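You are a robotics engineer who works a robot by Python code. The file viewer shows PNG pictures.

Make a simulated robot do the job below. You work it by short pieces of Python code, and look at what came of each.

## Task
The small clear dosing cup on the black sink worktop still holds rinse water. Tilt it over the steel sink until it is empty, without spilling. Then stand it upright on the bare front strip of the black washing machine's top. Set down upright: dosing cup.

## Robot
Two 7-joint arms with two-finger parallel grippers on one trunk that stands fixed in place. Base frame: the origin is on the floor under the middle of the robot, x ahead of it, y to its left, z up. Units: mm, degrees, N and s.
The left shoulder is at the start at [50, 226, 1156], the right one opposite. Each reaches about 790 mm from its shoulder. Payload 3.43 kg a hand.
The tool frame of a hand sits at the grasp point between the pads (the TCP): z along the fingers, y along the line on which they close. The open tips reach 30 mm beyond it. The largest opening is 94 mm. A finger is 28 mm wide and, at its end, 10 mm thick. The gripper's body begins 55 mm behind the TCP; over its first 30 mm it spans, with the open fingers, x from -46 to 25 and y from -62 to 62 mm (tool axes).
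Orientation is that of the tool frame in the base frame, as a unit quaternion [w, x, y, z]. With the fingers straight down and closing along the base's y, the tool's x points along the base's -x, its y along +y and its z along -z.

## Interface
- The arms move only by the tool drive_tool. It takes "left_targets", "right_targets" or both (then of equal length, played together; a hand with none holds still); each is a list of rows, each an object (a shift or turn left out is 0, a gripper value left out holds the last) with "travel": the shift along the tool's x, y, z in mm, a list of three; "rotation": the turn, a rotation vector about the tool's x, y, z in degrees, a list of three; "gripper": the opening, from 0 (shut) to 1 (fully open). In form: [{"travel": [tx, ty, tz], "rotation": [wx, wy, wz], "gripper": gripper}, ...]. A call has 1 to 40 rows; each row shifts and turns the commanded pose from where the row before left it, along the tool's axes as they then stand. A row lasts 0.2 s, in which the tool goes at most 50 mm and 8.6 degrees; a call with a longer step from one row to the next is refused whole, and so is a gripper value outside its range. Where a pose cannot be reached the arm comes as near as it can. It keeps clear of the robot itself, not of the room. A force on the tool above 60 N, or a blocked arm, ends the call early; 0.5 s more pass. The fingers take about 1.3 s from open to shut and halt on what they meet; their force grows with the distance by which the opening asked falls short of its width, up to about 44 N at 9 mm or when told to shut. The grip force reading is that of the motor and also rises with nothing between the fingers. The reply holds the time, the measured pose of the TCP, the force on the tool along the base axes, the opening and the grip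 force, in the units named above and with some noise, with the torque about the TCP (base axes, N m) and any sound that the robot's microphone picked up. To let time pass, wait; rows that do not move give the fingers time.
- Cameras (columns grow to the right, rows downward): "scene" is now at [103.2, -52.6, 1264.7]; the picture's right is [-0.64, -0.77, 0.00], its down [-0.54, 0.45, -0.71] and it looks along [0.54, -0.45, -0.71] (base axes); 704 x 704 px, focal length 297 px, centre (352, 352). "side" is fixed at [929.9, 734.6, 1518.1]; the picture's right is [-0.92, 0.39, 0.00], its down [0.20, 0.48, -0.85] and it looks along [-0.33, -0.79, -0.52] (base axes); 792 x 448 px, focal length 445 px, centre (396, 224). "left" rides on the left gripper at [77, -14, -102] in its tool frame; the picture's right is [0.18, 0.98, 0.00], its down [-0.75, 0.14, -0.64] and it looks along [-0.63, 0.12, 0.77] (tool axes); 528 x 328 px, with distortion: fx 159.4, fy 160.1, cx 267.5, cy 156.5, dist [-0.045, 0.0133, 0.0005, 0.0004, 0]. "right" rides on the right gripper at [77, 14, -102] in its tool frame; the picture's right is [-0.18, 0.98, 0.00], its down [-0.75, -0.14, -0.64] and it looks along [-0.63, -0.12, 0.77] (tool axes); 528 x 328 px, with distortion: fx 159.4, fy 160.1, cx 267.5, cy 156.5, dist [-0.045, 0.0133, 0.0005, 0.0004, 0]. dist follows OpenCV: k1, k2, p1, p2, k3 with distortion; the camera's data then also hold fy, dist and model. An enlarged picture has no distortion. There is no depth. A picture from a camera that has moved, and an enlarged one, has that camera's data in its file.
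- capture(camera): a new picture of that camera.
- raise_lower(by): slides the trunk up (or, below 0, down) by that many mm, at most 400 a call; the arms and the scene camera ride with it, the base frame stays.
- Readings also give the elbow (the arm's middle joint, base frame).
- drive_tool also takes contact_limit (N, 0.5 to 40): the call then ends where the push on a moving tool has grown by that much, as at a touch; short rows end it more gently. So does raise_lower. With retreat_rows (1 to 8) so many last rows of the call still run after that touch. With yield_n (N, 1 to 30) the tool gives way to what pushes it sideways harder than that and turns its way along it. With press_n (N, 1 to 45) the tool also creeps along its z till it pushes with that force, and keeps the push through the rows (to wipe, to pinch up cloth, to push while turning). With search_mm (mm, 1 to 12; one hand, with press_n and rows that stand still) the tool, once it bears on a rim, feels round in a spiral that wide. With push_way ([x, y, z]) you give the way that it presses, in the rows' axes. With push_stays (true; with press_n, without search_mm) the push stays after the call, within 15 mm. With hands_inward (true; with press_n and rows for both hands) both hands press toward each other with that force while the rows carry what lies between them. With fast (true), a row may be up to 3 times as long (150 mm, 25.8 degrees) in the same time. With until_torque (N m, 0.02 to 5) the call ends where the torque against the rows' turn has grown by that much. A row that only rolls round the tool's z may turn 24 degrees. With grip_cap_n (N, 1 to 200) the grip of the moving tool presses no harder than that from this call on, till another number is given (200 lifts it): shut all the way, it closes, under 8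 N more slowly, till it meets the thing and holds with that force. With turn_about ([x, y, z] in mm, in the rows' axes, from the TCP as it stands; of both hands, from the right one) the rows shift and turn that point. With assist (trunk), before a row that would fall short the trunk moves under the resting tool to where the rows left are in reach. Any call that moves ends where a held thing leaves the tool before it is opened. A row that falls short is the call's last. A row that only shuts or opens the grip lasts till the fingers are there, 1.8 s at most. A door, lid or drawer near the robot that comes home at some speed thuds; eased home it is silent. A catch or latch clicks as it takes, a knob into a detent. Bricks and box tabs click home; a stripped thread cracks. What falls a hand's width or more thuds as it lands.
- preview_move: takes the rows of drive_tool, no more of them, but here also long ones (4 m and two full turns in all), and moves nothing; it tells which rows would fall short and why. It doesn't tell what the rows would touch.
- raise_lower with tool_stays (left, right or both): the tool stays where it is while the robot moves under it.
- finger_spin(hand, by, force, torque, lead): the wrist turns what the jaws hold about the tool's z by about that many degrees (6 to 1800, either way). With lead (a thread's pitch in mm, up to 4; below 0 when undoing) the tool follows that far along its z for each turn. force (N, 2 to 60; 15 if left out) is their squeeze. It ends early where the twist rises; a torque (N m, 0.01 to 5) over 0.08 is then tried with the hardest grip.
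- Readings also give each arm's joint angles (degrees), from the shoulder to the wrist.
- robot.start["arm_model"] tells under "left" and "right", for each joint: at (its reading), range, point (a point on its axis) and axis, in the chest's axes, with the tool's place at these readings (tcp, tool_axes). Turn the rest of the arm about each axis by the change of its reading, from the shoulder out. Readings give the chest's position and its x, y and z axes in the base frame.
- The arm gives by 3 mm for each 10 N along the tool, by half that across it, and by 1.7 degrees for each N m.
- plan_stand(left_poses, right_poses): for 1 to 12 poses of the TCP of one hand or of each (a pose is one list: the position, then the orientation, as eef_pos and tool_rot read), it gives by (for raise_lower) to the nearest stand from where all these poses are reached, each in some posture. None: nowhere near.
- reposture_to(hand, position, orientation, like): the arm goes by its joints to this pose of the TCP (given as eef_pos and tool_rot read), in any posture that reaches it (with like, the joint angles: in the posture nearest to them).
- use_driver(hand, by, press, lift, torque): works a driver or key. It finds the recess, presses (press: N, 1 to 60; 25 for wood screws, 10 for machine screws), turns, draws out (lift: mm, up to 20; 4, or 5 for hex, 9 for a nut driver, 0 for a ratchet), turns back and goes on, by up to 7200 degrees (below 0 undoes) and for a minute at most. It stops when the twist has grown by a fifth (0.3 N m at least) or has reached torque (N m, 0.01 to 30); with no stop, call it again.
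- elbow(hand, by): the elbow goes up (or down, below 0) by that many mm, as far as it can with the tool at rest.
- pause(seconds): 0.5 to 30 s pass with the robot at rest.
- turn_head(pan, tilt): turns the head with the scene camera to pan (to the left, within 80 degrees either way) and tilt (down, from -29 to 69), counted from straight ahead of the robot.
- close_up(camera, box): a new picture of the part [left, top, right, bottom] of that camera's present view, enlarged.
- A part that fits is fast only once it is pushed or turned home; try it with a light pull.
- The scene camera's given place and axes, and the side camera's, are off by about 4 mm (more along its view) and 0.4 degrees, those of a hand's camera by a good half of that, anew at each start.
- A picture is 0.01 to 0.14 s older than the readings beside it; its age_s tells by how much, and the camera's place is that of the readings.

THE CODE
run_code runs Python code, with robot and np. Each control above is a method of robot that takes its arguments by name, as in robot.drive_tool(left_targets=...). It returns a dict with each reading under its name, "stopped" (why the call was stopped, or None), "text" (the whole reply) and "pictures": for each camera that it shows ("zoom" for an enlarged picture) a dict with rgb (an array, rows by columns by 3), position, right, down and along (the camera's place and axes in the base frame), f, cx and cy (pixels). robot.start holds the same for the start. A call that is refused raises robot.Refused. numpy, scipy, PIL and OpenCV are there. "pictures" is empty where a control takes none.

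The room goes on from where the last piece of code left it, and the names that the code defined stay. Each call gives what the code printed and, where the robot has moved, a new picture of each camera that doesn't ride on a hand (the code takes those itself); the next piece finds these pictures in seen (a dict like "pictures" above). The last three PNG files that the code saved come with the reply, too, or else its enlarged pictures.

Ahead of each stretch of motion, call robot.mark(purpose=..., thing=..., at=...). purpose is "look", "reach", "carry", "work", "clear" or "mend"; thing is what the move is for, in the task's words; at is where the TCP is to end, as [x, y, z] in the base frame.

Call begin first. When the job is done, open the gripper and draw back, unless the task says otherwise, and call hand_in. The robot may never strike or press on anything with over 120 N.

Request:
begin()

```text
The code runs in /workdir/runs/start0.
t: 0.0
left_eef_pos: [402.7, -70.5, 1152.4]
left_tool_rot: [0.0, 0.0, 1.0, 0.001]
left_ft_force: [-0.2, 0.8, 0.3]
left_ft_torque: [0.02, 0.0, 0.0]
left_grip_width: 94.0
left_grasp_force: 0.0
left_joint angles: [116.1, 0.3, -87.9, 75.3, -65.1, 98.3, -102.6]
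left_elbow: [319.0, 207.6, 1292.5]
right_eef_pos: [248.8, -325.0, 1175.8]
right_tool_rot: [0.0, -0.001, 1.0, 0.001]
right_ft_force: [-0.8, -0.1, 0.1]
right_ft_torque: [-0.02, -0.02, 0.01]
right_grip_width: 94.1
right_grasp_force: 0.1
right_joint angles: [15.5, 110.9, 22.8, 126.1, -49.1, 106.1, -136.4]
right_elbow: [36.2, -507.0, 1272.8]
trunk travel left (down, up): [-184.0, 83.0]
chest position: [0.3, 0.4, 1156.1]
chest axes: [[1.0, 0.0, 0.0], [0.0, 1.0, 0.0], [0.0, 0.0, 1.0]]
head pan, tilt: [-39.8, 45.0]
at 0 s; pictures: scene, side
```

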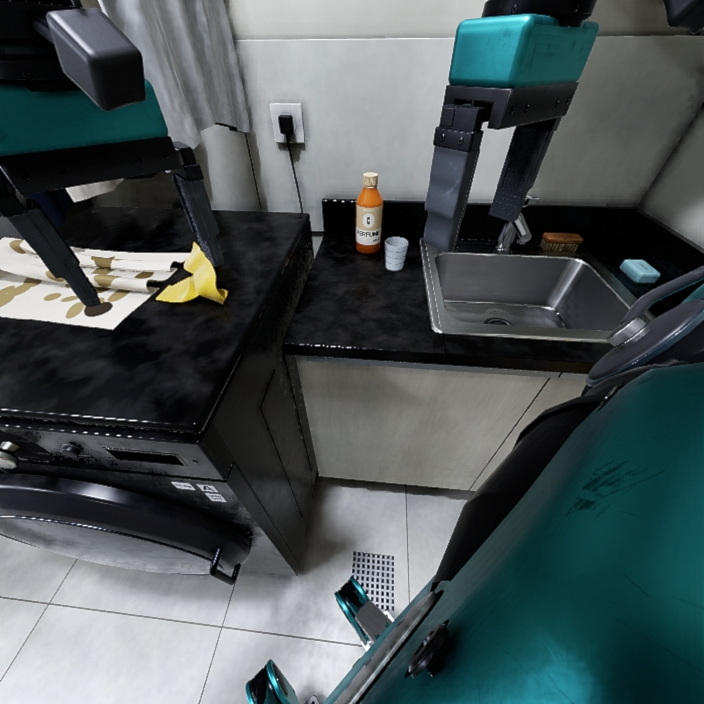

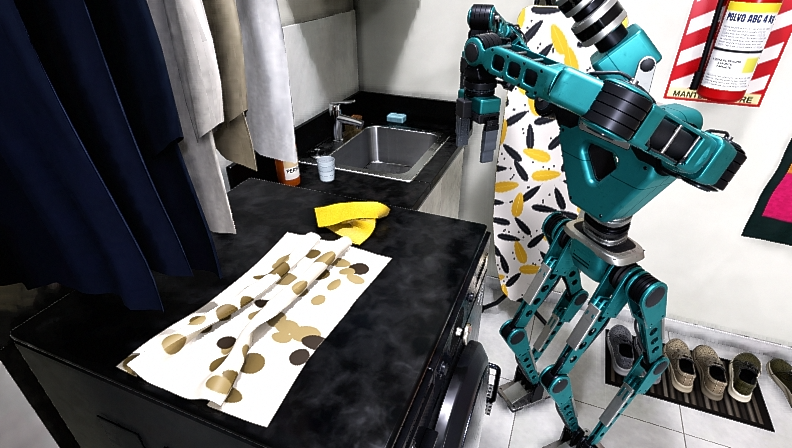

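```python
print(robot.start.keys())
print(robot.start['arm_model'])
for k,v in robot.start['pictures'].items():
    print(k,{a:b for a,b in v.items() if a!='rgb'})
z1=robot.close_up(camera='scene',box=[340,160,460,280])
z2=robot.close_up(camera='side',box=[270,110,390,200])
print(z1['text']);print(z2['text'])
for z in (z1,z2): print({a:(b if a!='rgb' else b.shape) for a,b in z['pictures']['zoom'].items()})
```

```text
dict_keys(['stopped', 'text', 't', 'left_eef_pos', 'left_tool_rot', 'left_ft_force', 'left_ft_torque', 'left_grip_width', 'left_grasp_force', 'left_joint angles', 'left_elbow', 'right_eef_pos', 'right_tool_rot', 'right_ft_force', 'right_ft_torque', 'right_grip_width', 'right_grasp_force', 'right_joint angles', 'right_elbow', 'trunk travel left (down, up)', 'chest position', 'chest axes', 'head pan, tilt', 'pictures', 'arm_model'])
{'left': {'at': [116.15, 0.32, -87.91, 75.32, -65.07, 98.34, -102.58], 'range': [[-66.0, 170.0], [-23.0, 147.0], [-147.0, 147.0], [2.0, 144.0], [-164.0, 164.0], [-115.0, 115.0], [-172.0, 172.0]], 'point': [[50.0, 161.2, 0.0], [50.0, 225.6, 0.0], [131.8, 226.1, 40.2], [322.5, 207.4, 134.6], [360.3, 121.7, 156.6], [403.7, -71.3, 185.7], [403.7, -71.3, 130.7]], 'axis': [[0.0, -1.0, 0.0], [-0.4407, 0.0, 0.8977], [-0.8977, -0.0057, -0.4407], [0.4406, -0.0364, -0.897], [-0.2168, 0.9653, -0.1456], [0.9757, 0.2192, 0.0003], [-0.0005, 0.0006, 1.0]], 'slides': [False, False, False, False, False, False, False], 'tcp': [403.7, -71.4, -4.3], 'tool_axes': [[-1.0, -0.0014, -0.0005], [-0.0014, 1.0, -0.0006], [0.0005, -0.0006, -1.0]]}, 'right': {'at': [15.49, 110.94, 22.78, 126.14, -49.12, 106.08, -136.4], 'range': [[-66.0, 170.0], [-23.0, 147.0], [-147.0, 147.0], [2.0, 144.0], [-164.0, 164.0], [-115.0, 115.0], [-172.0, 172.0]], 'point': [[50.0,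 -161.2, 0.0], [50.0, -225.6, 0.0], [41.3, -310.7, 31.4], [36.9, -506.6, 116.5], [110.1, -457.7, 155.2], [249.2, -325.3, 210.6], [249.2, -325.3, 155.6]], 'axis': [[0.0, -1.0, 0.0], [-0.9637, 0.0, -0.267], [-0.0954, -0.934, 0.3444], [-0.603, 0.3295, 0.7265], [0.6959, 0.6625, 0.2771], [-0.6895, 0.7242, 0.0], [0.0001, 0.0001, -1.0]], 'slides': [False, False, False, False, False, False, False], 'tcp': [249.3, -325.2, 20.6], 'tool_axes': [[-1.0, 0.0001, -0.0001], [0.0001, 1.0, 0.0001], [0.0001, 0.0001, -1.0]]}}
scene {'position': array([ 103.2,  -52.6, 1264.7]), 'right': array([-0.6404, -0.7681,  0.    ]), 'down': array([-0.5428,  0.4526, -0.7075]), 'along': array([ 0.5434, -0.453 , -0.7068]), 'f': 296.7, 'cx': 352.0, 'cy': 352.0, 'age_s': 0.051}
right {'position': array([ 173.8, -312. , 1279.8]), 'right': array([ 1.841e-01,  9.829e-01, -7.000e-04]), 'down': array([ 0.7534, -0.1407,  0.6422]), 'along': array([ 0.6312, -0.1188, -0.7665]), 'f': 159.4, 'cx': 267.5, 'cy': 156.5, 'fy': 160.1, 'dist': array([-0.045 ,  0.0133,  0.0005,  0.0004,  0.    ]), 'model': 'radial', 'age_s': 0.038}
left {'position': array([ 326.8,  -85.1, 1255.7]), 'right': array([-0.1852,  0.9826, -0.0028]), 'down': array([0.7528, 0.1437, 0.6424]), 'along': array([ 0.6316,  0.117 , -0.7664]), 'f': 159.4, 'cx': 267.5, 'cy': 156.5, 'fy': 160.1, 'dist': array([-0.045 ,  0.0133,  0.0005,  0.0004,  0.    ]), 'model': 'radial', 'age_s': 0.023}
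side {'position': array([ 929.9,  734.6, 1518.1]), 'right': array([-0.9209,  0.3898,  0.    ]), 'down': array([ 0.2036,  0.481 , -0.8528]), 'along': array([-0.3324, -0.7853, -0.5223]), 'f': 445.2, 'cx': 396.0, 'cy': 224.0, 'age_s': 0.038}
5.87 times; it has an f, cx and cy of its own
4.98 times; it has an f, cx and cy of its own
{'position': array([ 103.2,  -52.6, 1264.7]), 'right': array([-0.6404, -0.7681,  0.    ]), 'down': array([-0.5428,  0.4526, -0.7075]), 'along': array([ 0.5434, -0.453 , -0.7068]), 'f': 1740.7, 'cx': 70.4, 'cy': 1126.4, 'age_s': 0.051, 'rgb': (704, 704, 3)}
{'position': array([ 929.9,  734.6, 1518.1]), 'right': array([-0.9209,  0.3898,  0.    ]), 'down': array([ 0.2036,  0.481 , -0.8528]), 'along': array([-0.3324, -0.7853, -0.5223]), 'f': 2215.9, 'cx': 724.5, 'cy': 567.5, 'age_s': 0.038, 'rgb': (448, 792, 3)}
at 0 s; pictures: 002_zoom.png, 003_zoom.png
```

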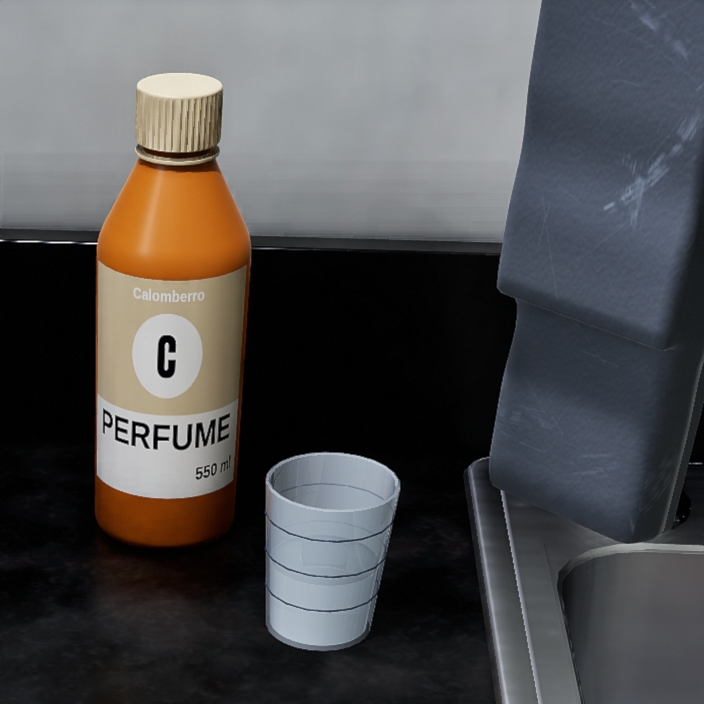

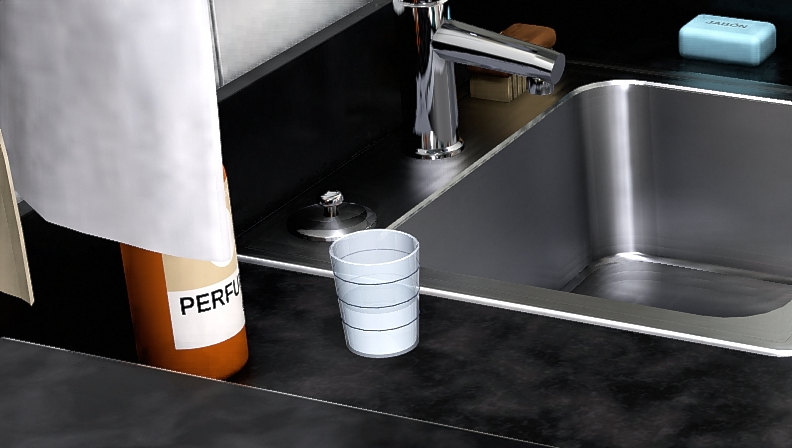

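```python
import cv2
from PIL import Image
from scipy.spatial.transform import Rotation as R
def ray(c,u,v):
    if 'dist' in c:
        K=np.array([[c['f'],0,c['cx']],[0,c['fy'],c['cy']],[0,0,1]])
        x,y=cv2.undistortPoints(np.array([[[u,v]]],float),K,np.array(c['dist']))[0,0]
    else:
        x,y=(u-c['cx'])/c['f'],(v-c['cy'])/c['f']
    d=np.array(c['along'])+x*np.array(c['right'])+y*np.array(c['down'])
    return np.array(c['position'],float),d/np.linalg.norm(d)
def tri(*rs):
    A=np.zeros((3,3));b=np.zeros(3)
    for p,d in rs:
        M=np.eye(3)-np.outer(d,d);A+=M;b+=M@p
    x=np.linalg.solve(A,b)
    return x.round(1),[round(float(np.linalg.norm(np.cross(x-p,d))),1) for p,d in rs]
def onz(c,u,v,z):
    p,d=ray(c,u,v);return (p+d*(z-p[2])/d[2]).round(1)
def proj(c,P):
    q=np.array(P,float)-c['position'];x,y,z=q@c['right'],q@c['down'],q@c['along']
    x=x/z;y=y/z
    if 'dist' in c:
        k1,k2,p1,p2,k3=c['dist'];r2=x*x+y*y;s=1+k1*r2+k2*r2*r2
        x,y=x*s+2*p1*x*y+p2*(r2+2*x*x),y*s+p1*(r2+2*y*y)+2*p2*x*y
    return np.stack([c['cx']+c['f']*x,c['cy']+c.get('fy',c['f'])*y],-1)
A=z1['pictures']['zoom'];B=z2['pictures']['zoom']
S=robot.start['pictures']['scene'];D=robot.start['pictures']['side']
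top=tri(ray(A,333,482),ray(B,374.5,248));print('top',top)
bot=tri(ray(A,318,625),ray(B,382,342));print('bot',bot)
for c,w in ((A,136),(B,91)):
    print(w/c['f']*np.dot(top[0]-c['position'],c['along']))
for c,w in ((A,106),(B,74)):
    print(w/c['f']*np.dot(bot[0]-c['position'],c['along']))
print('washer corner front right',tri(ray(S,200,432),ray(D,487,225)))
print('washer corner back right',tri(ray(S,309,214),ray(D,250,178)))
z3=robot.close_up(camera='scene',box=[410,160,690,400])
z4=robot.close_up(camera='side',box=[290,80,480,200])
z5=robot.close_up(camera='scene',box=[0,170,340,510])
```

```text
top (array([ 607.7, -627. ,  921.3]), [3.1, 3.1])
bot (array([ 607.9, -627.8,  851.1]), [3.4, 3.4])
60.71158288045041
61.1104239360982
50.36945961969323
50.93739423259173
washer corner front right (array([362.1, -31.7, 946.2]), [1.8, 1.8])
washer corner back right (array([ 862. , -525.4,  945.8]), [3.8, 3.8])
at 0 s; pictures: 004_zoom.png, 005_zoom.png, 006_zoom.png
```

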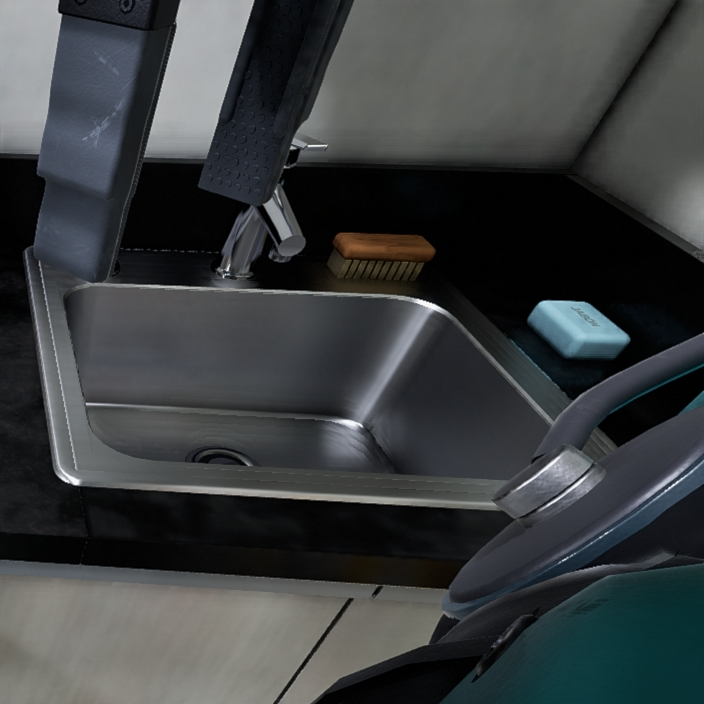

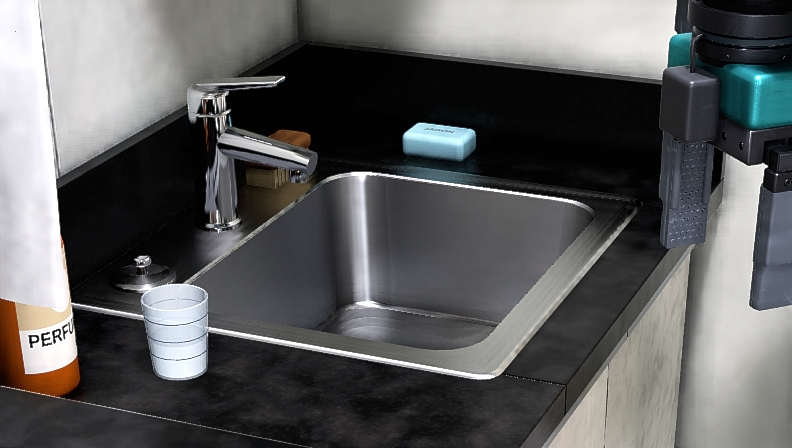

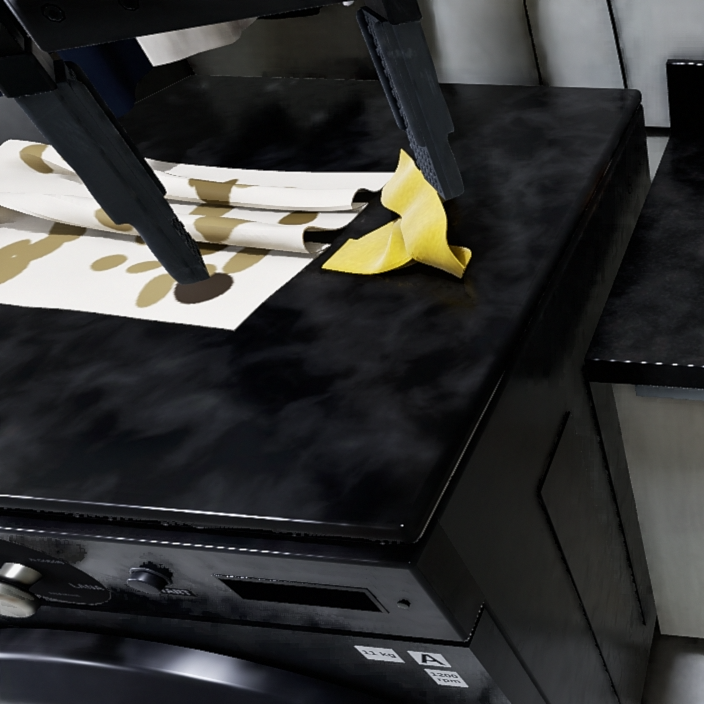

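```python
C3=z3['pictures']['zoom'];C4=z4['pictures']['zoom'];C5=z5['pictures']['zoom']
th=np.radians(-44.6);U=np.array([np.cos(th),np.sin(th),0]);V=np.array([np.sin(th),-np.cos(th),0]);Z=np.array([0,0,1.])
def room(p): p=np.array(p,float);return np.array([p@U,p@V,p[2]]).round(1)
def base(u,v,z): return u*U+v*V+z*Z
print('cup',room(top[0]))
for n,(a,b) in {'sink FL':((70,484),(492,378)),'tap base':((233,273),(222,225)),'spout':((290,245),(311,160)),'lever':((326,146),(283,78)),'soap':((580,320),(440,131))}.items():
    t=tri(ray(C3,*a),ray(C4,*b));print(n,t,room(t[0]))
for n,a in {'basin BL':(66,287),'basin BR':(440,297),'basin FL':(95,458),'rimBL':(27,247),'counter front':(80,537)}.items():
    t=onz(C3,*a,852);print(n,t,room(t))
for n,a in {'basin BR':(335,172),'basin FR':(600,205),'basin FL':(470,352),'counter front':(566,385)}.items():
    t=onz(C4,*a,852);print(n,t,room(t))
for n,a in {'washer FR':(418,540),'washer BR':(640,92),'front':(0,503),'towel':(235,329),'yellow L':(322,267),'yellow R':(463,279)}.items():
    t=onz(C5,*a,946);print(n,t,room(t))
print('towel corner',tri(ray(C5,235,329),ray(D,391,258)))
print('bottle',room(onz(A,165,520,850)))
for n,a in {'towel FR':(391,258),'towel FL':(267,427),'w FR':(487,225),'w front':(400,440),'w BL':(10,335)}.items():
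    t=onz(D,*a,946);print(n,t,room(t))
print('shoulders',room([50,226,1156]),room([50,-226,1156]))
print('tcp',room(robot.start['left_eef_pos']),room(robot.start['right_eef_pos']))
for h in('left','right'):
    Image.fromarray(robot.start['pictures'][h]['rgb']).resize((1056,656)).save(h+'.png')
z6=robot.close_up(camera='side',box=[420,0,792,260])
Image.fromarray(z6['pictures']['zoom']['rgb']).save('z6.png')
```

```text
cup [872.9  19.7 921.3]
sink FL (array([ 352.2, -498.3,  851.3]), [3.2, 3.2]) [600.7 107.5 851.3]
tap base (array([ 470.3, -955.1,  853.9]), [3.8, 3.8]) [1005.5  349.8  853.9]
spout (array([ 391.6, -873.2,  940.4]), [5.8, 5.8]) [891.9 346.8 940.4]
lever (array([ 408.2, -906.2, 1021.6]), [3.9, 3.9]) [ 926.9  358.6 1021.6]
soap (array([  161.1, -1069.9,   884.7]), [5.8, 5.8]) [865.9 648.7 884.7]
basin BL [ 574.4 -767.6  852. ] [948.  143.2 852. ]
basin BR [  284.6 -1077.4   852. ] [959.1 567.3 852. ]
basin FL [ 357.2 -537.2  852. ] [631.5 131.7 852. ]
rimBL [ 674.7 -814.8  852. ] [1052.5  106.4  852. ]
counter front [ 304.5 -449.3  852. ] [532.3 106.1 852. ]
basin BR [  291.8 -1086.5   852. ] [970.7 568.7 852. ]
basin FR [  52. -863.  852.] [643. 578. 852.]
basin FL [ 347.5 -562.   852. ] [642.  156.2 852. ]
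counter front [ 296.  -464.4  852. ] [536.8 122.8 852. ]
washer FR [360.8 -32.7 946. ] [ 279.9 -230.1  946. ]
washer BR [ 849.9 -516.8  946. ] [ 968.  -228.8  946. ]
front [548.8 153.5 946. ] [ 283.  -494.6  946. ]
towel [641.2  10.5 946. ] [ 449.2 -457.7  946. ]
yellow L [687.7 -66.5 946. ] [ 536.4 -435.5  946. ]
yellow R [ 589.6 -156.   946. ] [ 529.3 -302.9  946. ]
towel corner (array([633.9,   9.1, 951.1]), [0.9, 0.9])
bottle [970.6 -57.9 850. ]
towel FR [631.4   1.3 946. ] [ 448.7 -444.3  946. ]
towel FL [947.  308.3 946. ] [ 457.8 -884.5  946. ]
w FR [362.2 -34.3 946. ] [ 282.  -229.9  946. ]
w front [782.1 399.4 946. ] [ 276.4 -833.5  946. ]
w BL [1332.2  -46.4  946. ] [ 981.1 -902.4  946. ]
shoulders [-123.1 -196.  1156. ] [ 194.3  125.8 1156. ]
tcp [ 336.2 -232.6 1152.4] [ 405.4   56.7 1175.8]
at 0 s; pictures: left.png, right.png, z6.png
```

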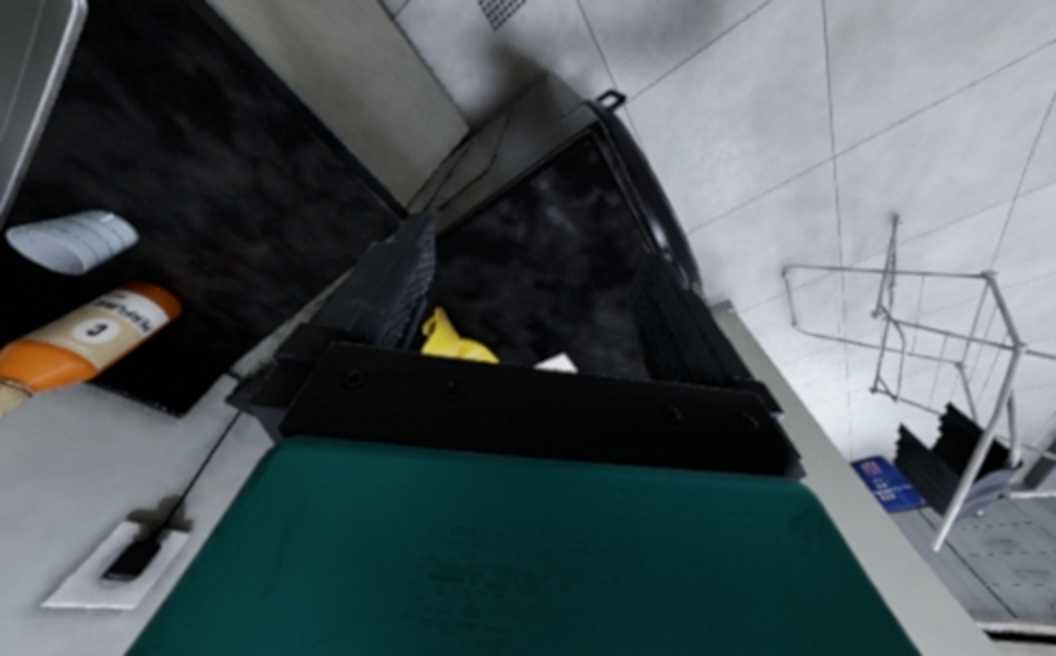

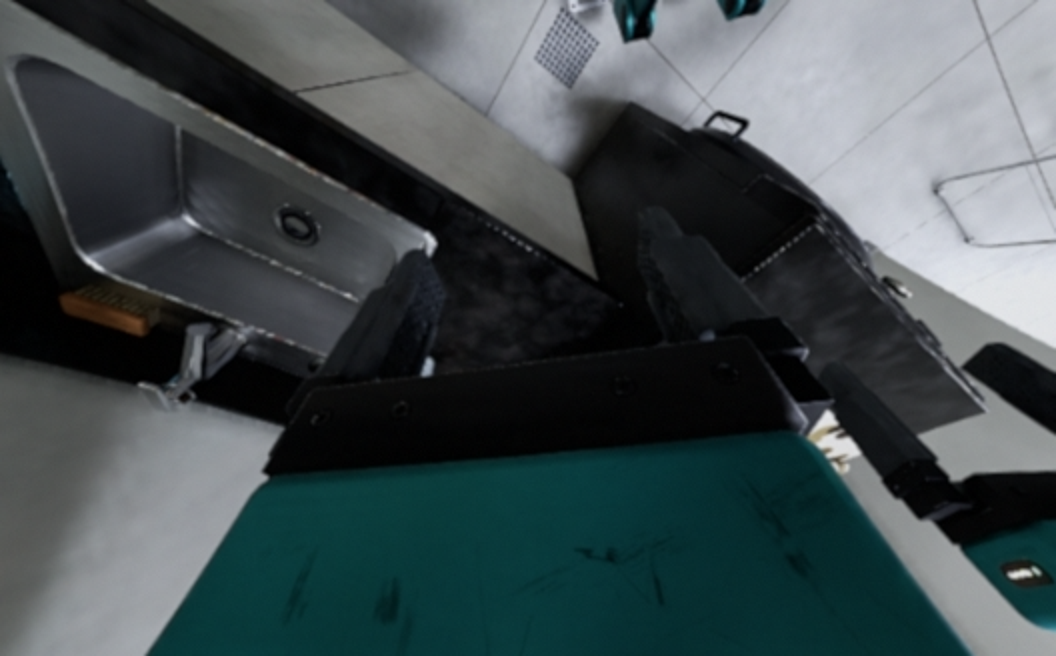

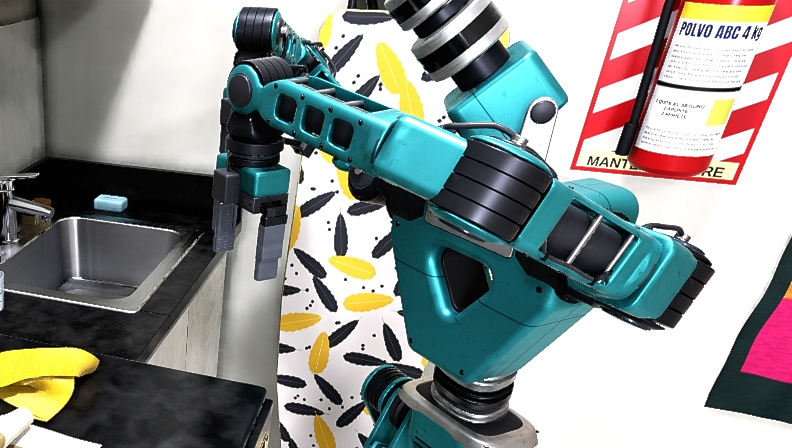

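```python
def q2R(q): return R.from_quat([q[1],q[2],q[3],q[0]])
def R2q(r): x,y,z,w=r.as_quat();return [float(w),float(x),float(y),float(z)]
def ori(head,pitch,roll=0):
    h,p=np.radians([head,pitch])
    z=np.array([np.cos(p)*np.cos(h),np.cos(p)*np.sin(h),-np.sin(p)])
    x=np.array([np.sin(p)*np.cos(h),np.sin(p)*np.sin(h),np.cos(p)])
    return R.from_matrix(np.c_[x,np.cross(z,x),z])*R.from_rotvec([0,0,np.radians(roll)])
def rows_from(p0,r0,poses,grip=None):
    rows=[];p,r=np.array(p0,float),r0
    for i,(P,Q) in enumerate(poses):
        row={'travel':[float(a) for a in r.inv().apply(np.array(P)-p)],'rotation':[float(a) for a in np.degrees((r.inv()*Q).as_rotvec())]}
        if grip is not None and grip[i] is not None: row['gripper']=float(grip[i])
        rows.append(row);p,r=np.array(P,float),Q
    return rows
def maxstep(rows): return round(max(np.linalg.norm(r['travel']) for r in rows),1),round(max(np.linalg.norm(r['rotation']) for r in rows),1)
st=robot.start
pR=np.array(st['right_eef_pos']);rR=q2R(st['right_tool_rot'])
pL=np.array(st['left_eef_pos']);rL=q2R(st['left_tool_rot'])
cup=np.array([607.8,-627.4,850.])
G=cup+[0,0,40]
for name,(hd,pt,r0,r1) in {'camup':(-36,22,-180,0),'camup_short':(-36,22,180,0),'camdown':(-36,42,-180,-180)}.items():
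    Q=ori(hd,pt,r1);pre=G-Q.apply([0,0,90])
    ps=[(pR+(pre-pR)*s,ori(hd*s,90+(pt-90)*s,r0+(r1-r0)*s)) for s in np.linspace(0,1,31)[1:]]+[(G,Q)]
    rows=rows_from(pR,rR,ps)
    print(name,maxstep(rows))
    pv=robot.preview_move(right_targets=rows);print(pv)
z7=robot.close_up(camera='side',box=[430,20,550,175])
```

```text
camup (np.float64(90.0), np.float64(7.7))
{'stopped': None, 'text': 'right hand would fall short: row 28, 29, 30, 31 (row 28: joint 5 at its end (1 is at the shoulder); short by 8.0 mm and 4.0 degrees; another posture of the arm reaches the last pose; with assist the robot looks for a place from which the rows are in reach)', 'right hand would fall short': 'row 28, 29, 30, 31 (row 28: joint 5 at its end (1 is at the shoulder); short by 8.0 mm and 4.0 degrees; another posture of the arm reaches the last pose; with assist the robot looks for a place from which the rows are in reach)', 'pictures': {}}
camup_short (np.float64(90.0), np.float64(6.1))
{'stopped': None, 'text': 'right hand would fall short: row 7, 8, 9, 10, 11, 12, 13, 14, 15, 16, 17, 18, 19, 20, 21, 22, 23, 24, 25, 26, 27, 28, 29, 30, 31 (row 7: joint 6, 7 at its end (1 is at the shoulder); short by 8.0 mm and 3.0 degrees; another posture of the arm reaches the last pose; with assist the robot looks for a place from which the rows are in reach)', 'right hand would fall short': 'row 7, 8, 9, 10, 11, 12, 13, 14, 15, 16, 17, 18, 19, 20, 21, 22, 23, 24, 25, 26, 27, 28, 29, 30, 31 (row 7: joint 6, 7 at its end (1 is at the shoulder); short by 8.0 mm and 3.0 degrees; another posture of the arm reaches the last pose; with assist the robot looks for a place from which the rows are in reach)', 'pictures': {}}
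camdown (np.float64(90.0), np.float64(2.1))
{'stopped': None, 'text': 'every row is in reach', 'every row is in reach': '', 'pictures': {}}
at 0 s; pictures: scene, side, 011_zoom.png
```

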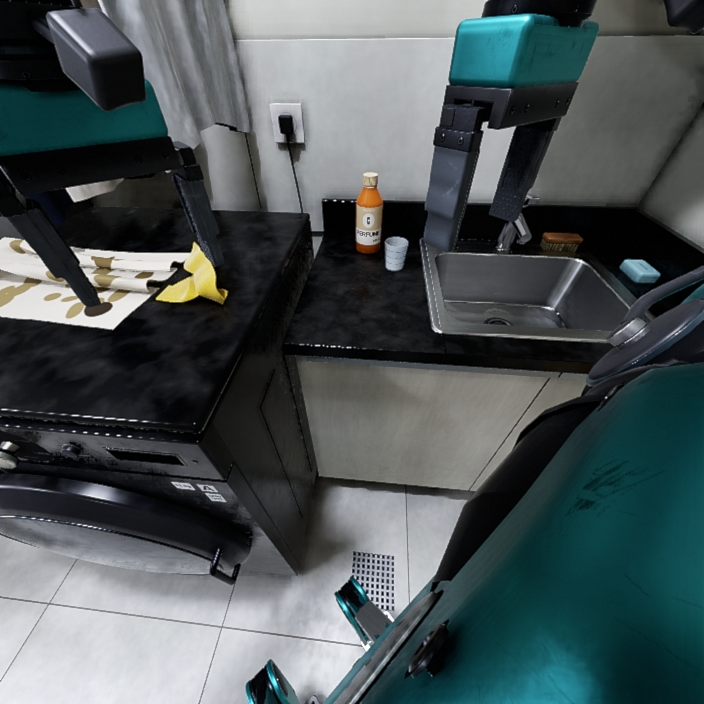

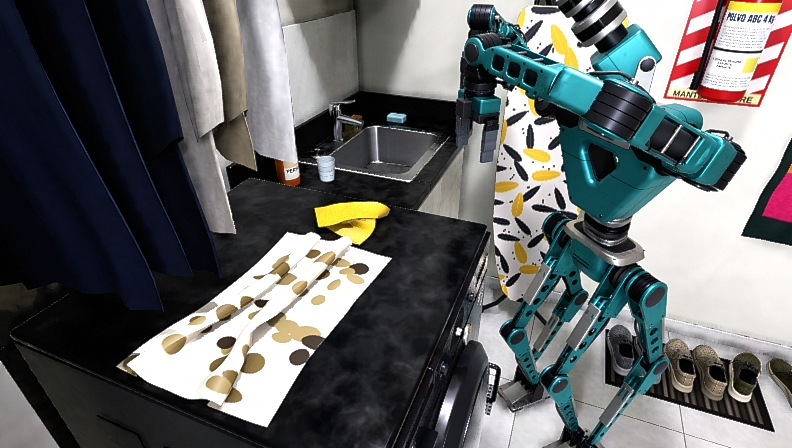

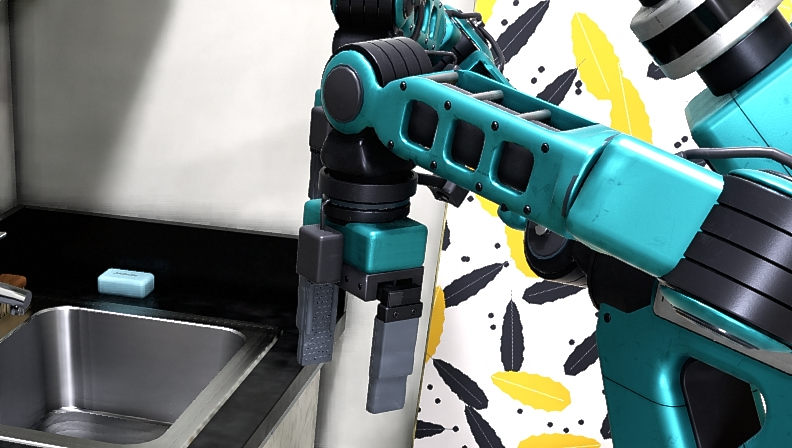

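```python
P0=36.;H=70.;RT=30.5
def cupframe(Q,p0=P0):
    # cup axis in base for tool orientation Q (camera-down grasp at pitch p0)
    a_t=ori(0,p0,180).inv().apply([0,0,1.]);return Q.apply(a_t)
def lip_off(Q,rim_t):
    a=cupframe(Q);g=-Z+a*(a@Z);n=np.linalg.norm(g)
    g=g/n if n>1e-3 else Q.apply([0,-1,0])
    return Q.apply(rim_t)+RT*g,np.degrees(np.arccos(np.clip(a[2],-1,1))),a
HD=-38
Qg=ori(HD,P0,180)
G=cup+[0,0,39]-Qg.apply([0,0,5])
rim_t=Qg.inv().apply(cup+[0,0,H]-G);print('G',G,'rim_t',rim_t,'y',Qg.apply([0,1,0]))
# finger points
fp=np.array([[x,s*y,z] for s in(1,-1) for x in np.linspace(-14,14,5) for z in np.linspace(-55,30,18) for y in (29,39+max(0,(10-z))*0.15)]+[[x,y,z] for x in(-46,0,25) for y in np.linspace(-62,62,9) for z in(-55,-70,-85)]+[[77,14,-102]])
def sm(s): s=np.clip(s,0,1);return s*s*(3-2*s)
def pitch_of(ph): return P0+8*sm(ph/55)-(P0+8-20)*sm((ph-70)/85)
for ph in range(0,161,10):
    Q=ori(-55,pitch_of(ph),180+ph);l,t,a=lip_off(Q,rim_t);W=Q.apply(fp)-l;b=W[W[:,2]<0]
    print(ph,round(pitch_of(ph)),'tilt',round(t),'lip',room(l),'axis',room(a*100),'clear',np.linalg.norm(b[:,:2],axis=1).min().round(1) if len(b) else None,'lowest',W[:,2].min().round())
for hp,hw in((-55,25),(-45,25),(-50,10),(-50,35)):
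    pre=G-Qg.apply([0,0,90])
    ps=[(pR+(pre-pR)*s,ori(HD*s,90+(P0-90)*s,180)) for s in np.linspace(0,1,5)[1:]]+[(G,Qg),(G+[0,0,40],Qg)]
    lip=base(785,265,0)
    phs=[0,30,60,90,110,130,155,120,80,40,0]
    for ph in phs:
        Q=ori(hp,pitch_of(ph),180+ph);l,t,a=lip_off(Q,rim_t)
        ps.append((lip+Z*(960-70*sm(ph/70))-l,Q))
    for (u,v,z,h) in((650,50,1030,-30),(480,-200,1050,-5),(365,-480,1030,hw),(365,-480,988,hw)):
        ps.append((base(u,v,z),ori(h,P0,180)))
    ps.append((ps[-1][0]-ps[-1][1].apply([0,0,110]),ps[-1][1]))
    rows=rows_from(pR,rR,ps)
    n=len(ps);pl=[(pL+(np.array([360,230,1170])-pL)*sm((i-15)/3),rL) for i in range(n)]
    print(hp,hw,n,robot.preview_move(right_targets=rows,left_targets=rows_from(pL,rL,pl))['text'])
```

```text
G [ 604.61242954 -624.90959702  891.93892626] rim_t [-2.50795268e+01 -9.66737327e-15 -1.32213428e+01] y [ 6.15661475e-01  7.88010754e-01 -1.38777878e-16]
0 36 tilt 0 lip [-1.5 30.7 28.1] axis [ -0.   0. 100.] clear 1.5 lowest -57.0
10 37 tilt 8 lip [-1.1 34.9 23.4] axis [-2.1 13.9 99. ] clear 2.0 lowest -58.0
20 38 tilt 16 lip [-1.4 38.2 18.2] axis [-3.9 27.4 96.1] clear 2.2 lowest -58.0
30 41 tilt 24 lip [-2.7 40.6 12.8] axis [-6.4 39.9 91.4] clear 1.9 lowest -56.0
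40 43 tilt 31 lip [-5.1 41.9  7.2] axis [-10.8  50.9  85.4] clear 3.5 lowest -54.0
50 44 tilt 39 lip [-8.6 42.1  1.8] axis [-17.5  59.8  78.2] clear 7.2 lowest -51.0
60 44 tilt 46 lip [-12.6  41.   -3.6] axis [-26.6  66.4  69.9] clear 11.0 lowest -47.0
70 44 tilt 53 lip [-16.2  39.   -8.9] axis [-36.4  70.6  60.7] clear 14.8 lowest -42.0
80 43 tilt 60 lip [-19.4  36.  -14.1] axis [-47.2  72.3  50.4] clear 18.3 lowest -36.0
90 41 tilt 67 lip [-21.8  31.9 -19.6] axis [-58.5  71.5  38.3] clear 21.3 lowest -30.0
100 37 tilt 76 lip [-22.7  27.1 -25.1] axis [-68.8  68.4  24.3] clear 22.2 lowest -26.0
110 33 tilt 85 lip [-21.8  22.1 -30.4] axis [-77.   63.2   8.9] clear 23.9 lowest -21.0
120 29 tilt 94 lip [-19.5  17.  -35. ] axis [-82.5  56.1  -7.1] clear 26.4 lowest -15.0
130 25 tilt 103 lip [-16.   12.2 -38.8] axis [-85.2  47.4 -22.3] clear 29.9 lowest -9.0
140 22 tilt 111 lip [-12.1   8.  -41.4] axis [-85.8  37.1 -35.5] clear 37.0 lowest -8.0
150 20 tilt 117 lip [ -8.6   4.8 -43. ] axis [-85.4  25.5 -45.4] clear 77.9 lowest -4.0
160 20 tilt 121 lip [ -6.2   2.4 -43.8] axis [-84.9  12.6 -51.3] clear None lowest 2.0
-55 25 22 right hand would fall short: row 12, 13, 14, 20, 21, 22 (row 12: joint 5 at its end (1 is at the shoulder); short by 5.0 mm and 7.0 degrees; no clear posture reaches the last pose from here; it does with the tool turned by [-8.0, -4.0, -12.0] degrees about the base axes; with assist the robot looks for a place from which the rows are in reach)
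-45 25 22 right hand would fall short: row 20, 21, 22 (row 20: joint 1, 2 at its end (1 is at the shoulder); short by 195.0 mm and 19.0 degrees; no clear posture reaches the last pose from here; it does with the tool turned by [-8.0, -4.0, -12.0] degrees about the base axes; with assist the robot looks for a place from which the rows are in reach)
-50 10 22 right hand would fall short: row 13, 14, 20, 21, 22 (row 13: joint 5 at its end (1 is at the shoulder); short by 13.0 mm and 24.0 degrees; another posture of the arm reaches the last pose; with assist the robot looks for a place from which the rows are in reach)
-50 35 22 right hand would fall short: row 13, 14, 20, 21, 22 (row 13: joint 5 at its end (1 is at the shoulder); short by 13.0 mm and 24.0 degrees; no clear posture reaches the last pose from here; it does with the tool turned by [-14.0, -10.0, -24.0] degrees about the base axes; with assist the robot looks for a place from which the rows are in reach)
at 0 s; pictures: scene, side
```

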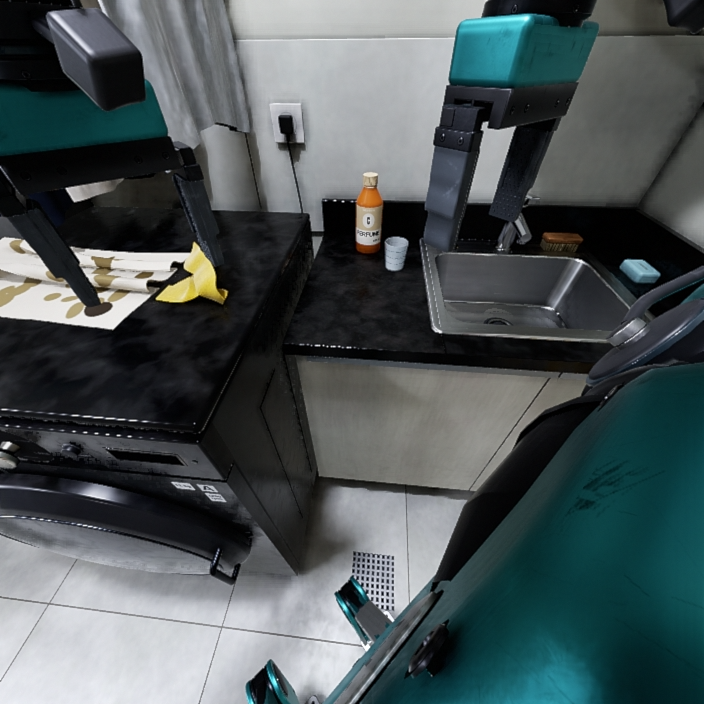

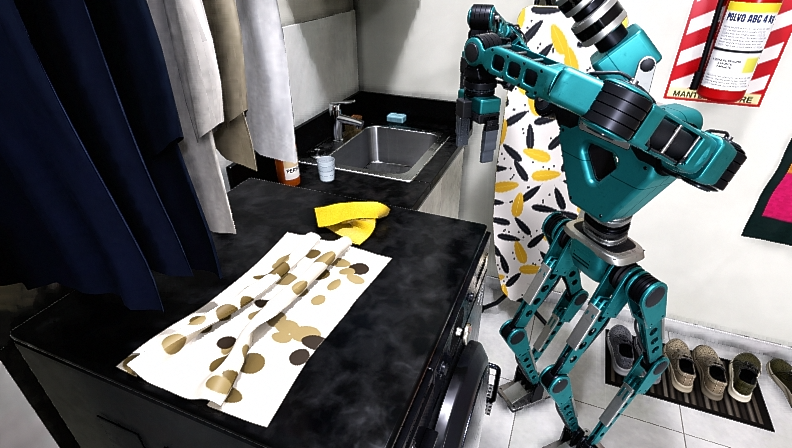

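```python
from scipy.optimize import least_squares
AM=st['arm_model']
def fk(hand,q,chest=(0.3,0.4,1156.1)):
    m=AM[hand];Rm=np.eye(3);t=np.zeros(3);pts=[]
    for i in range(7):
        p=np.array(m['point'][i]);a=np.array(m['axis'][i]);a=a/np.linalg.norm(a)
        pts.append(Rm@p+t+chest)
        Ri=R.from_rotvec(a*np.radians(q[i]-m['at'][i])).as_matrix()
        t=Rm@(p-Ri@p)+t;Rm=Rm@Ri
    return Rm@np.array(m['tcp'])+t+chest,R.from_matrix(Rm@np.array(m['tool_axes']).T),np.array(pts)
def ik(hand,P,Q,q0,w=0.03):
    rg=np.array(AM[hand]['range']);q0=np.clip(q0,rg[:,0]+.1,rg[:,1]-.1)
    def f(q):
        p,r,_=fk(hand,q);mg=np.minimum(q-rg[:,0],rg[:,1]-q)
        return np.r_[p-P,5*np.degrees((r*Q.inv()).as_rotvec()),w*(q-q0),0.08*np.maximum(0,20-mg)]
    s=least_squares(f,q0,bounds=(rg[:,0],rg[:,1]),max_nfev=40);return s.x,np.linalg.norm(s.fun[:6])
def seq(hp,hw,uw,vw):
    pre=G-Qg.apply([0,0,90])
    ps=[(pR+(pre-pR)*s,ori(HD*s,90+(P0-90)*s,180)) for s in np.linspace(0,1,5)[1:]]+[(G,Qg),(G+[0,0,40],Qg)]
    lip=base(795,265,0)
    for ph in [0,30,60,90,110,130,150,120,80,40,0]:
        Q=ori(hp,pitch_of(ph),180+ph);l,t,a=lip_off(Q,rim_t)
        ps.append((lip+Z*(960-70*sm(ph/70))-l,Q))
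    for (u,v,z,h) in((680,50,1020,-30),(520,-170,1050,(hw-20)/2),(uw,vw,1030,hw),(uw,vw,988,hw)):
        ps.append((base(u,v,z),ori(h,P0,180)))
    ps.append((ps[-1][0]-ps[-1][1].apply([0,0,110]),ps[-1][1]))
    return ps
q=np.array(st['right_joint angles'])
for P,Q in seq(-38,15,370,-340):
    q,e=ik('right',P,Q,q);print(q.round(),round(e,1),fk('right',q)[2][3].round())
for a in((-38,15,370,-340),(-30,25,370,-340),(-38,25,370,-380),(-38,35,370,-380),(-38,5,370,-320),(-38,35,375,-420),(-38,45,375,-420)):
    ps=seq(*a);n=len(ps);pl=[(pL+(np.array([340,260,1170])-pL)*sm((i-14)/3),rL) for i in range(n)]
    print(a,robot.preview_move(right_targets=rows_from(pR,rR,ps),left_targets=rows_from(pL,rL,pl))['text'])
```

```text
[  30.  107.   -7.  124.  -73.   90. -140.] 0.0 [  26. -517. 1240.]
[  26.  104.  -20.  118.  -95.   71. -135.] 0.0 [  39. -522. 1222.]
[ -13.  103.    1.  106. -117.   50. -117.] 0.1 [  86. -521. 1221.]
[ -55.  119.   17.   85. -144.   34.  -75.] 0.1 [ 187. -488. 1228.]
[ -66.  137.    0.   67. -150.   15.  -43.] 35.7 [ 262. -431. 1229.]
[ -66.  139.    0.   62. -135.   12.  -58.] 9.9 [ 267. -425. 1231.]
[   4.  104.  -46.   83. -159.   14.  -77.] 0.2 [  60. -523. 1218.]
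[  -1.  103.  -39.   82. -136.   15.  -71.] 0.0 [  66. -524. 1211.]
[   2.   95.  -35.   76. -117.   20.  -67.] 0.0 [  66. -529. 1172.]
[   7.   95.  -38.   75. -121.   18.  -35.] 0.0 [  64. -529. 1170.]
[  29.   95.  -62.   77. -152.   14.   15.] 0.2 [  53. -529. 1170.]
[ 123.  103. -142.   79. -164.   17.   28.] 0.4 [  12. -524. 1112.]
[ 148.  119. -145.   80. -152.   20.   11.] 0.1 [  -8. -497. 1032.]
[ 119.  100. -140.   78. -152.   18.    9.] 0.1 [  23. -527. 1123.]
[ 107.   93. -130.   74. -117.   26.  -57.] 0.1 [  54. -529. 1144.]
[ 104.   97. -125.   80. -123.   29.  -94.] 0.0 [  35. -529. 1140.]
[  99.  100. -118.   84. -134.   25. -126.] 0.0 [  14. -527. 1141.]
[ 106.   97. -110.  118. -142.   59. -112.] 0.0 [  37. -529. 1145.]
[ 105.   65. -105.  131. -140.   68.  -99.] 0.0 [ 192. -493. 1188.]
[  98.   27. -101.  117. -142.   71.  -91.] 0.0 [ 327. -347. 1192.]
[  96.   26. -107.  116. -149.   69.  -86.] 0.0 [ 331. -341. 1178.]
[ 105.   31. -101.  136. -139.   82.  -82.] 0.0 [ 312. -366. 1220.]
(-38, 15, 370, -340) every row is in reach
(-30, 25, 370, -340) every row is in reach
(-38, 25, 370, -380) every row is in reach
(-38, 35, 370, -380) every row is in reach
(-38, 5, 370, -320) every row is in reach
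(-38, 35, 375, -420) every row is in reach
(-38, 45, 375, -420) every row is in reach
at 0 s; pictures: scene, side
```

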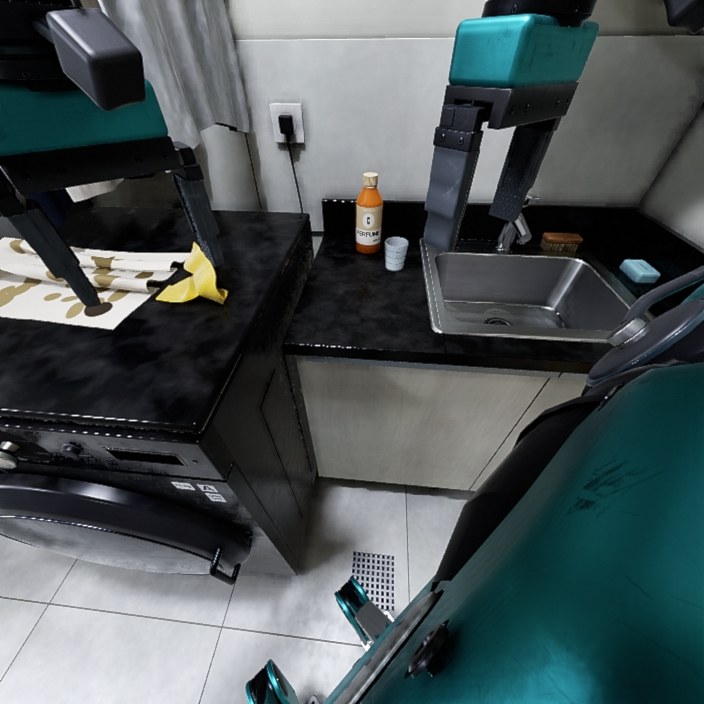

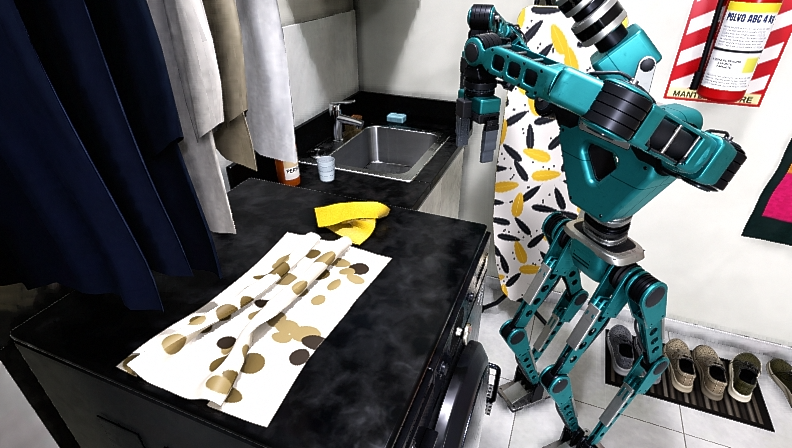

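```python
def bez(pts,s):
    pts=[np.array(p,float) for p in pts]
    while len(pts)>1: pts=[a+(b-a)*s for a,b in zip(pts[:-1],pts[1:])]
    return pts[0]
HD=-36
Qg=ori(HD,P0,180);G=cup+[0,0,39]-Qg.apply([0,0,5])
pre=G-Qg.apply([0,0,85])
N=17
ps=[]
for i in range(1,N+1):
    s=sm(i/N)
    ps.append((bez([pR,pR+(pre-pR)*0.33,pre-Qg.apply([0,0,130]),pre],s),ori(HD*s,90+(P0-90)*s,180)))
rows=rows_from(pR,rR,ps);print(maxstep(rows))
pv=robot.preview_move(right_targets=rows_from(pR,rR,ps+[(G,Qg)]))['text'];print(pv)
if pv.startswith('every'):
    robot.mark(purpose='reach',thing='dosing cup',at=[float(a) for a in G])
    r=robot.drive_tool(right_targets=rows);print(r['text'],r['pictures'].keys())
    cmd=ps[-1]
    h1=robot.capture(camera='right')['pictures']['right']
    Image.fromarray(h1['rgb']).resize((1056,656),Image.LANCZOS).save('h1.png')
    print(pre,proj(h1,cup)*2,proj(h1,cup+[0,0,70])*2)
```

```text
(np.float64(42.3), np.float64(5.7))
every row is in reach
t: 3.9
left_eef_pos: [402.7, -70.5, 1152.5]
left_tool_rot: [0.0, 0.0, 1.0, 0.001]
left_ft_force: [-0.3, 0.0, 0.0]
left_ft_torque: [-0.02, -0.04, 0.01]
left_grip_width: 94.0
left_grasp_force: 0.1
left_joint angles: [116.2, 0.3, -87.9, 75.3, -65.1, 98.3, -102.6]
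left_elbow: [319.0, 207.6, 1292.5]
right_eef_pos: [549.1, -586.6, 941.5]
right_tool_rot: [0.429, 0.278, 0.847, -0.143]
right_ft_force: [1.4, 0.5, -0.6]
right_ft_torque: [-0.01, -0.02, -0.01]
right_grip_width: 94.1
right_grasp_force: 0.2
right_joint angles: [31.3, 67.0, -29.9, 83.2, -151.3, 53.4, -125.0]
right_elbow: [132.3, -501.9, 1055.2]
right joints allow a turn about the tool's z of: [320.0, -60.0]
trunk travel left (down, up): [-184.0, 83.0]
chest position: [0.3, 0.4, 1156.0]
chest axes: [[1.0, 0.0, 0.0], [0.0, 1.0, 0.0], [0.0, 0.0, 1.0]]
head pan, tilt: [-39.8, 45.0] dict_keys([])
[ 548.89423525 -584.60245677  941.90067271] [527.20840039 146.48745744] [543.74515585 260.59650902]
at 4 s; pictures: scene, side, h1.png
```

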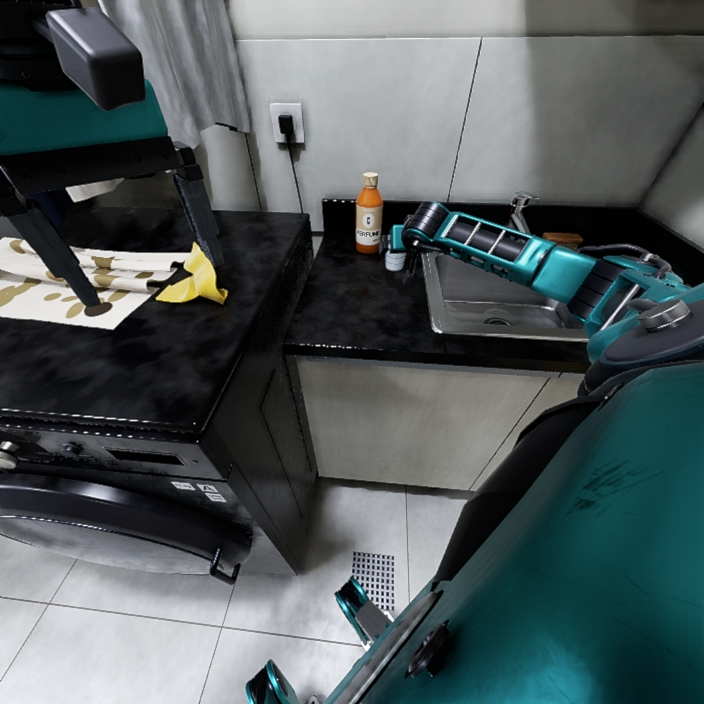

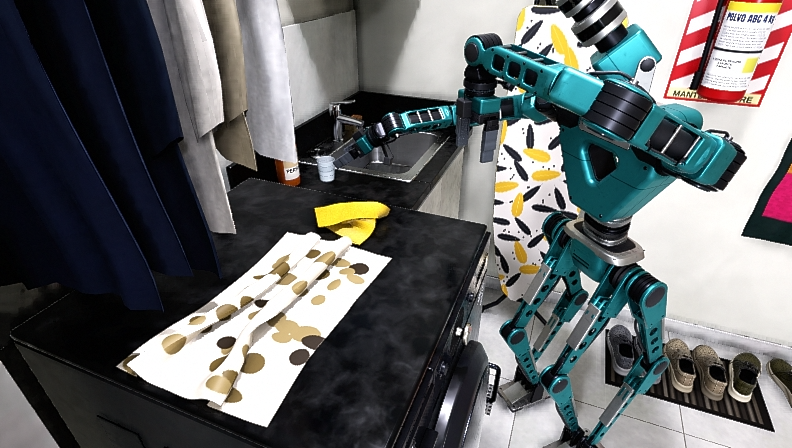

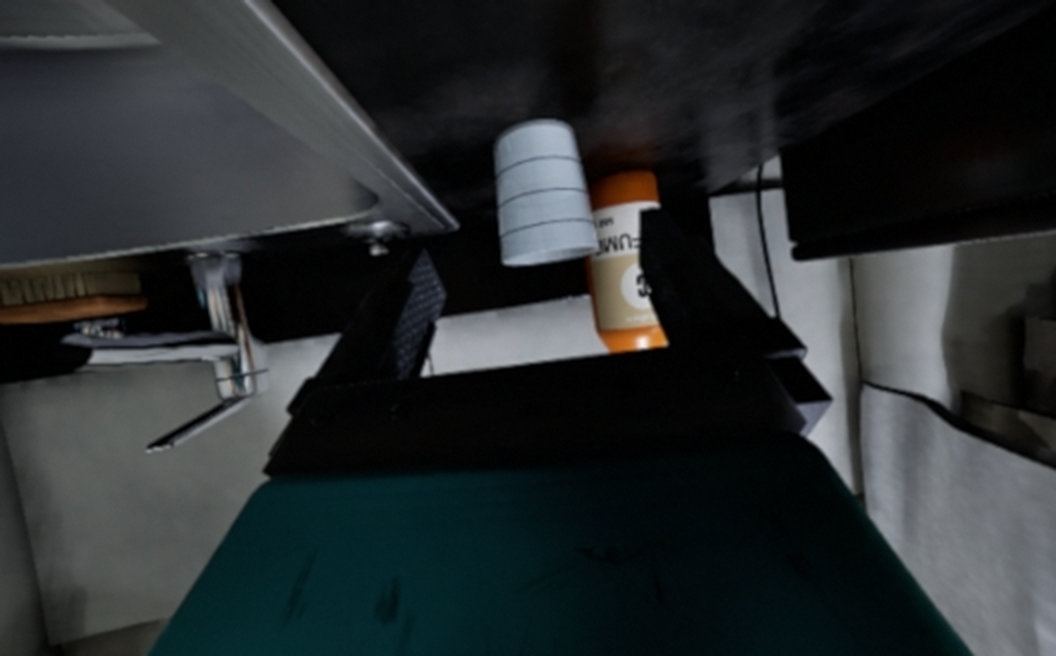

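```python
zz=robot.close_up(camera='right',box=[190,40,360,150])['pictures']['zoom']
zs=robot.close_up(camera='side',box=[290,110,410,200])['pictures']['zoom']
def circ(c,rad,ax=Z,n=60):
    e1=np.cross(ax,[1,0.1,0]);e1/=np.linalg.norm(e1);e2=np.cross(ax,e1);t=np.linspace(0,2*np.pi,n)[:,None]
    return np.array(c)+rad*(np.cos(t)*e1+np.sin(t)*e2)
def overlay(c,sets,name,k=2):
    im=cv2.resize(np.ascontiguousarray(c['rgb']),None,fx=k,fy=k,interpolation=cv2.INTER_CUBIC)
    for P in sets:
        for u,v in proj(c,np.atleast_2d(P)): cv2.circle(im,(int(round(u*k)),int(round(v*k))),1,(255,0,0),-1)
    Image.fromarray(im).save(name)
overlay(zz,[circ(cup,25.3),circ(cup+[0,0,70],30.5)],'o1.png')
overlay(zs,[circ(cup,25.3),circ(cup+[0,0,70],30.5),h1['position']],'o2.png')
print({a:(b if a!='rgb' else b.shape) for a,b in zz.items()})
```

```text
{'position': array([ 456.6, -499.7,  940.3]), 'right': array([0.67  , 0.728 , 0.1453]), 'down': array([-0.1388, -0.0695,  0.9879]), 'along': array([ 0.7293, -0.682 ,  0.0545]), 'f': 462.2, 'cx': 241.5, 'cy': 347.0, 'age_s': 0.039, 'rgb': (328, 528, 3)}
at 4 s; pictures: o1.png, o2.png
```

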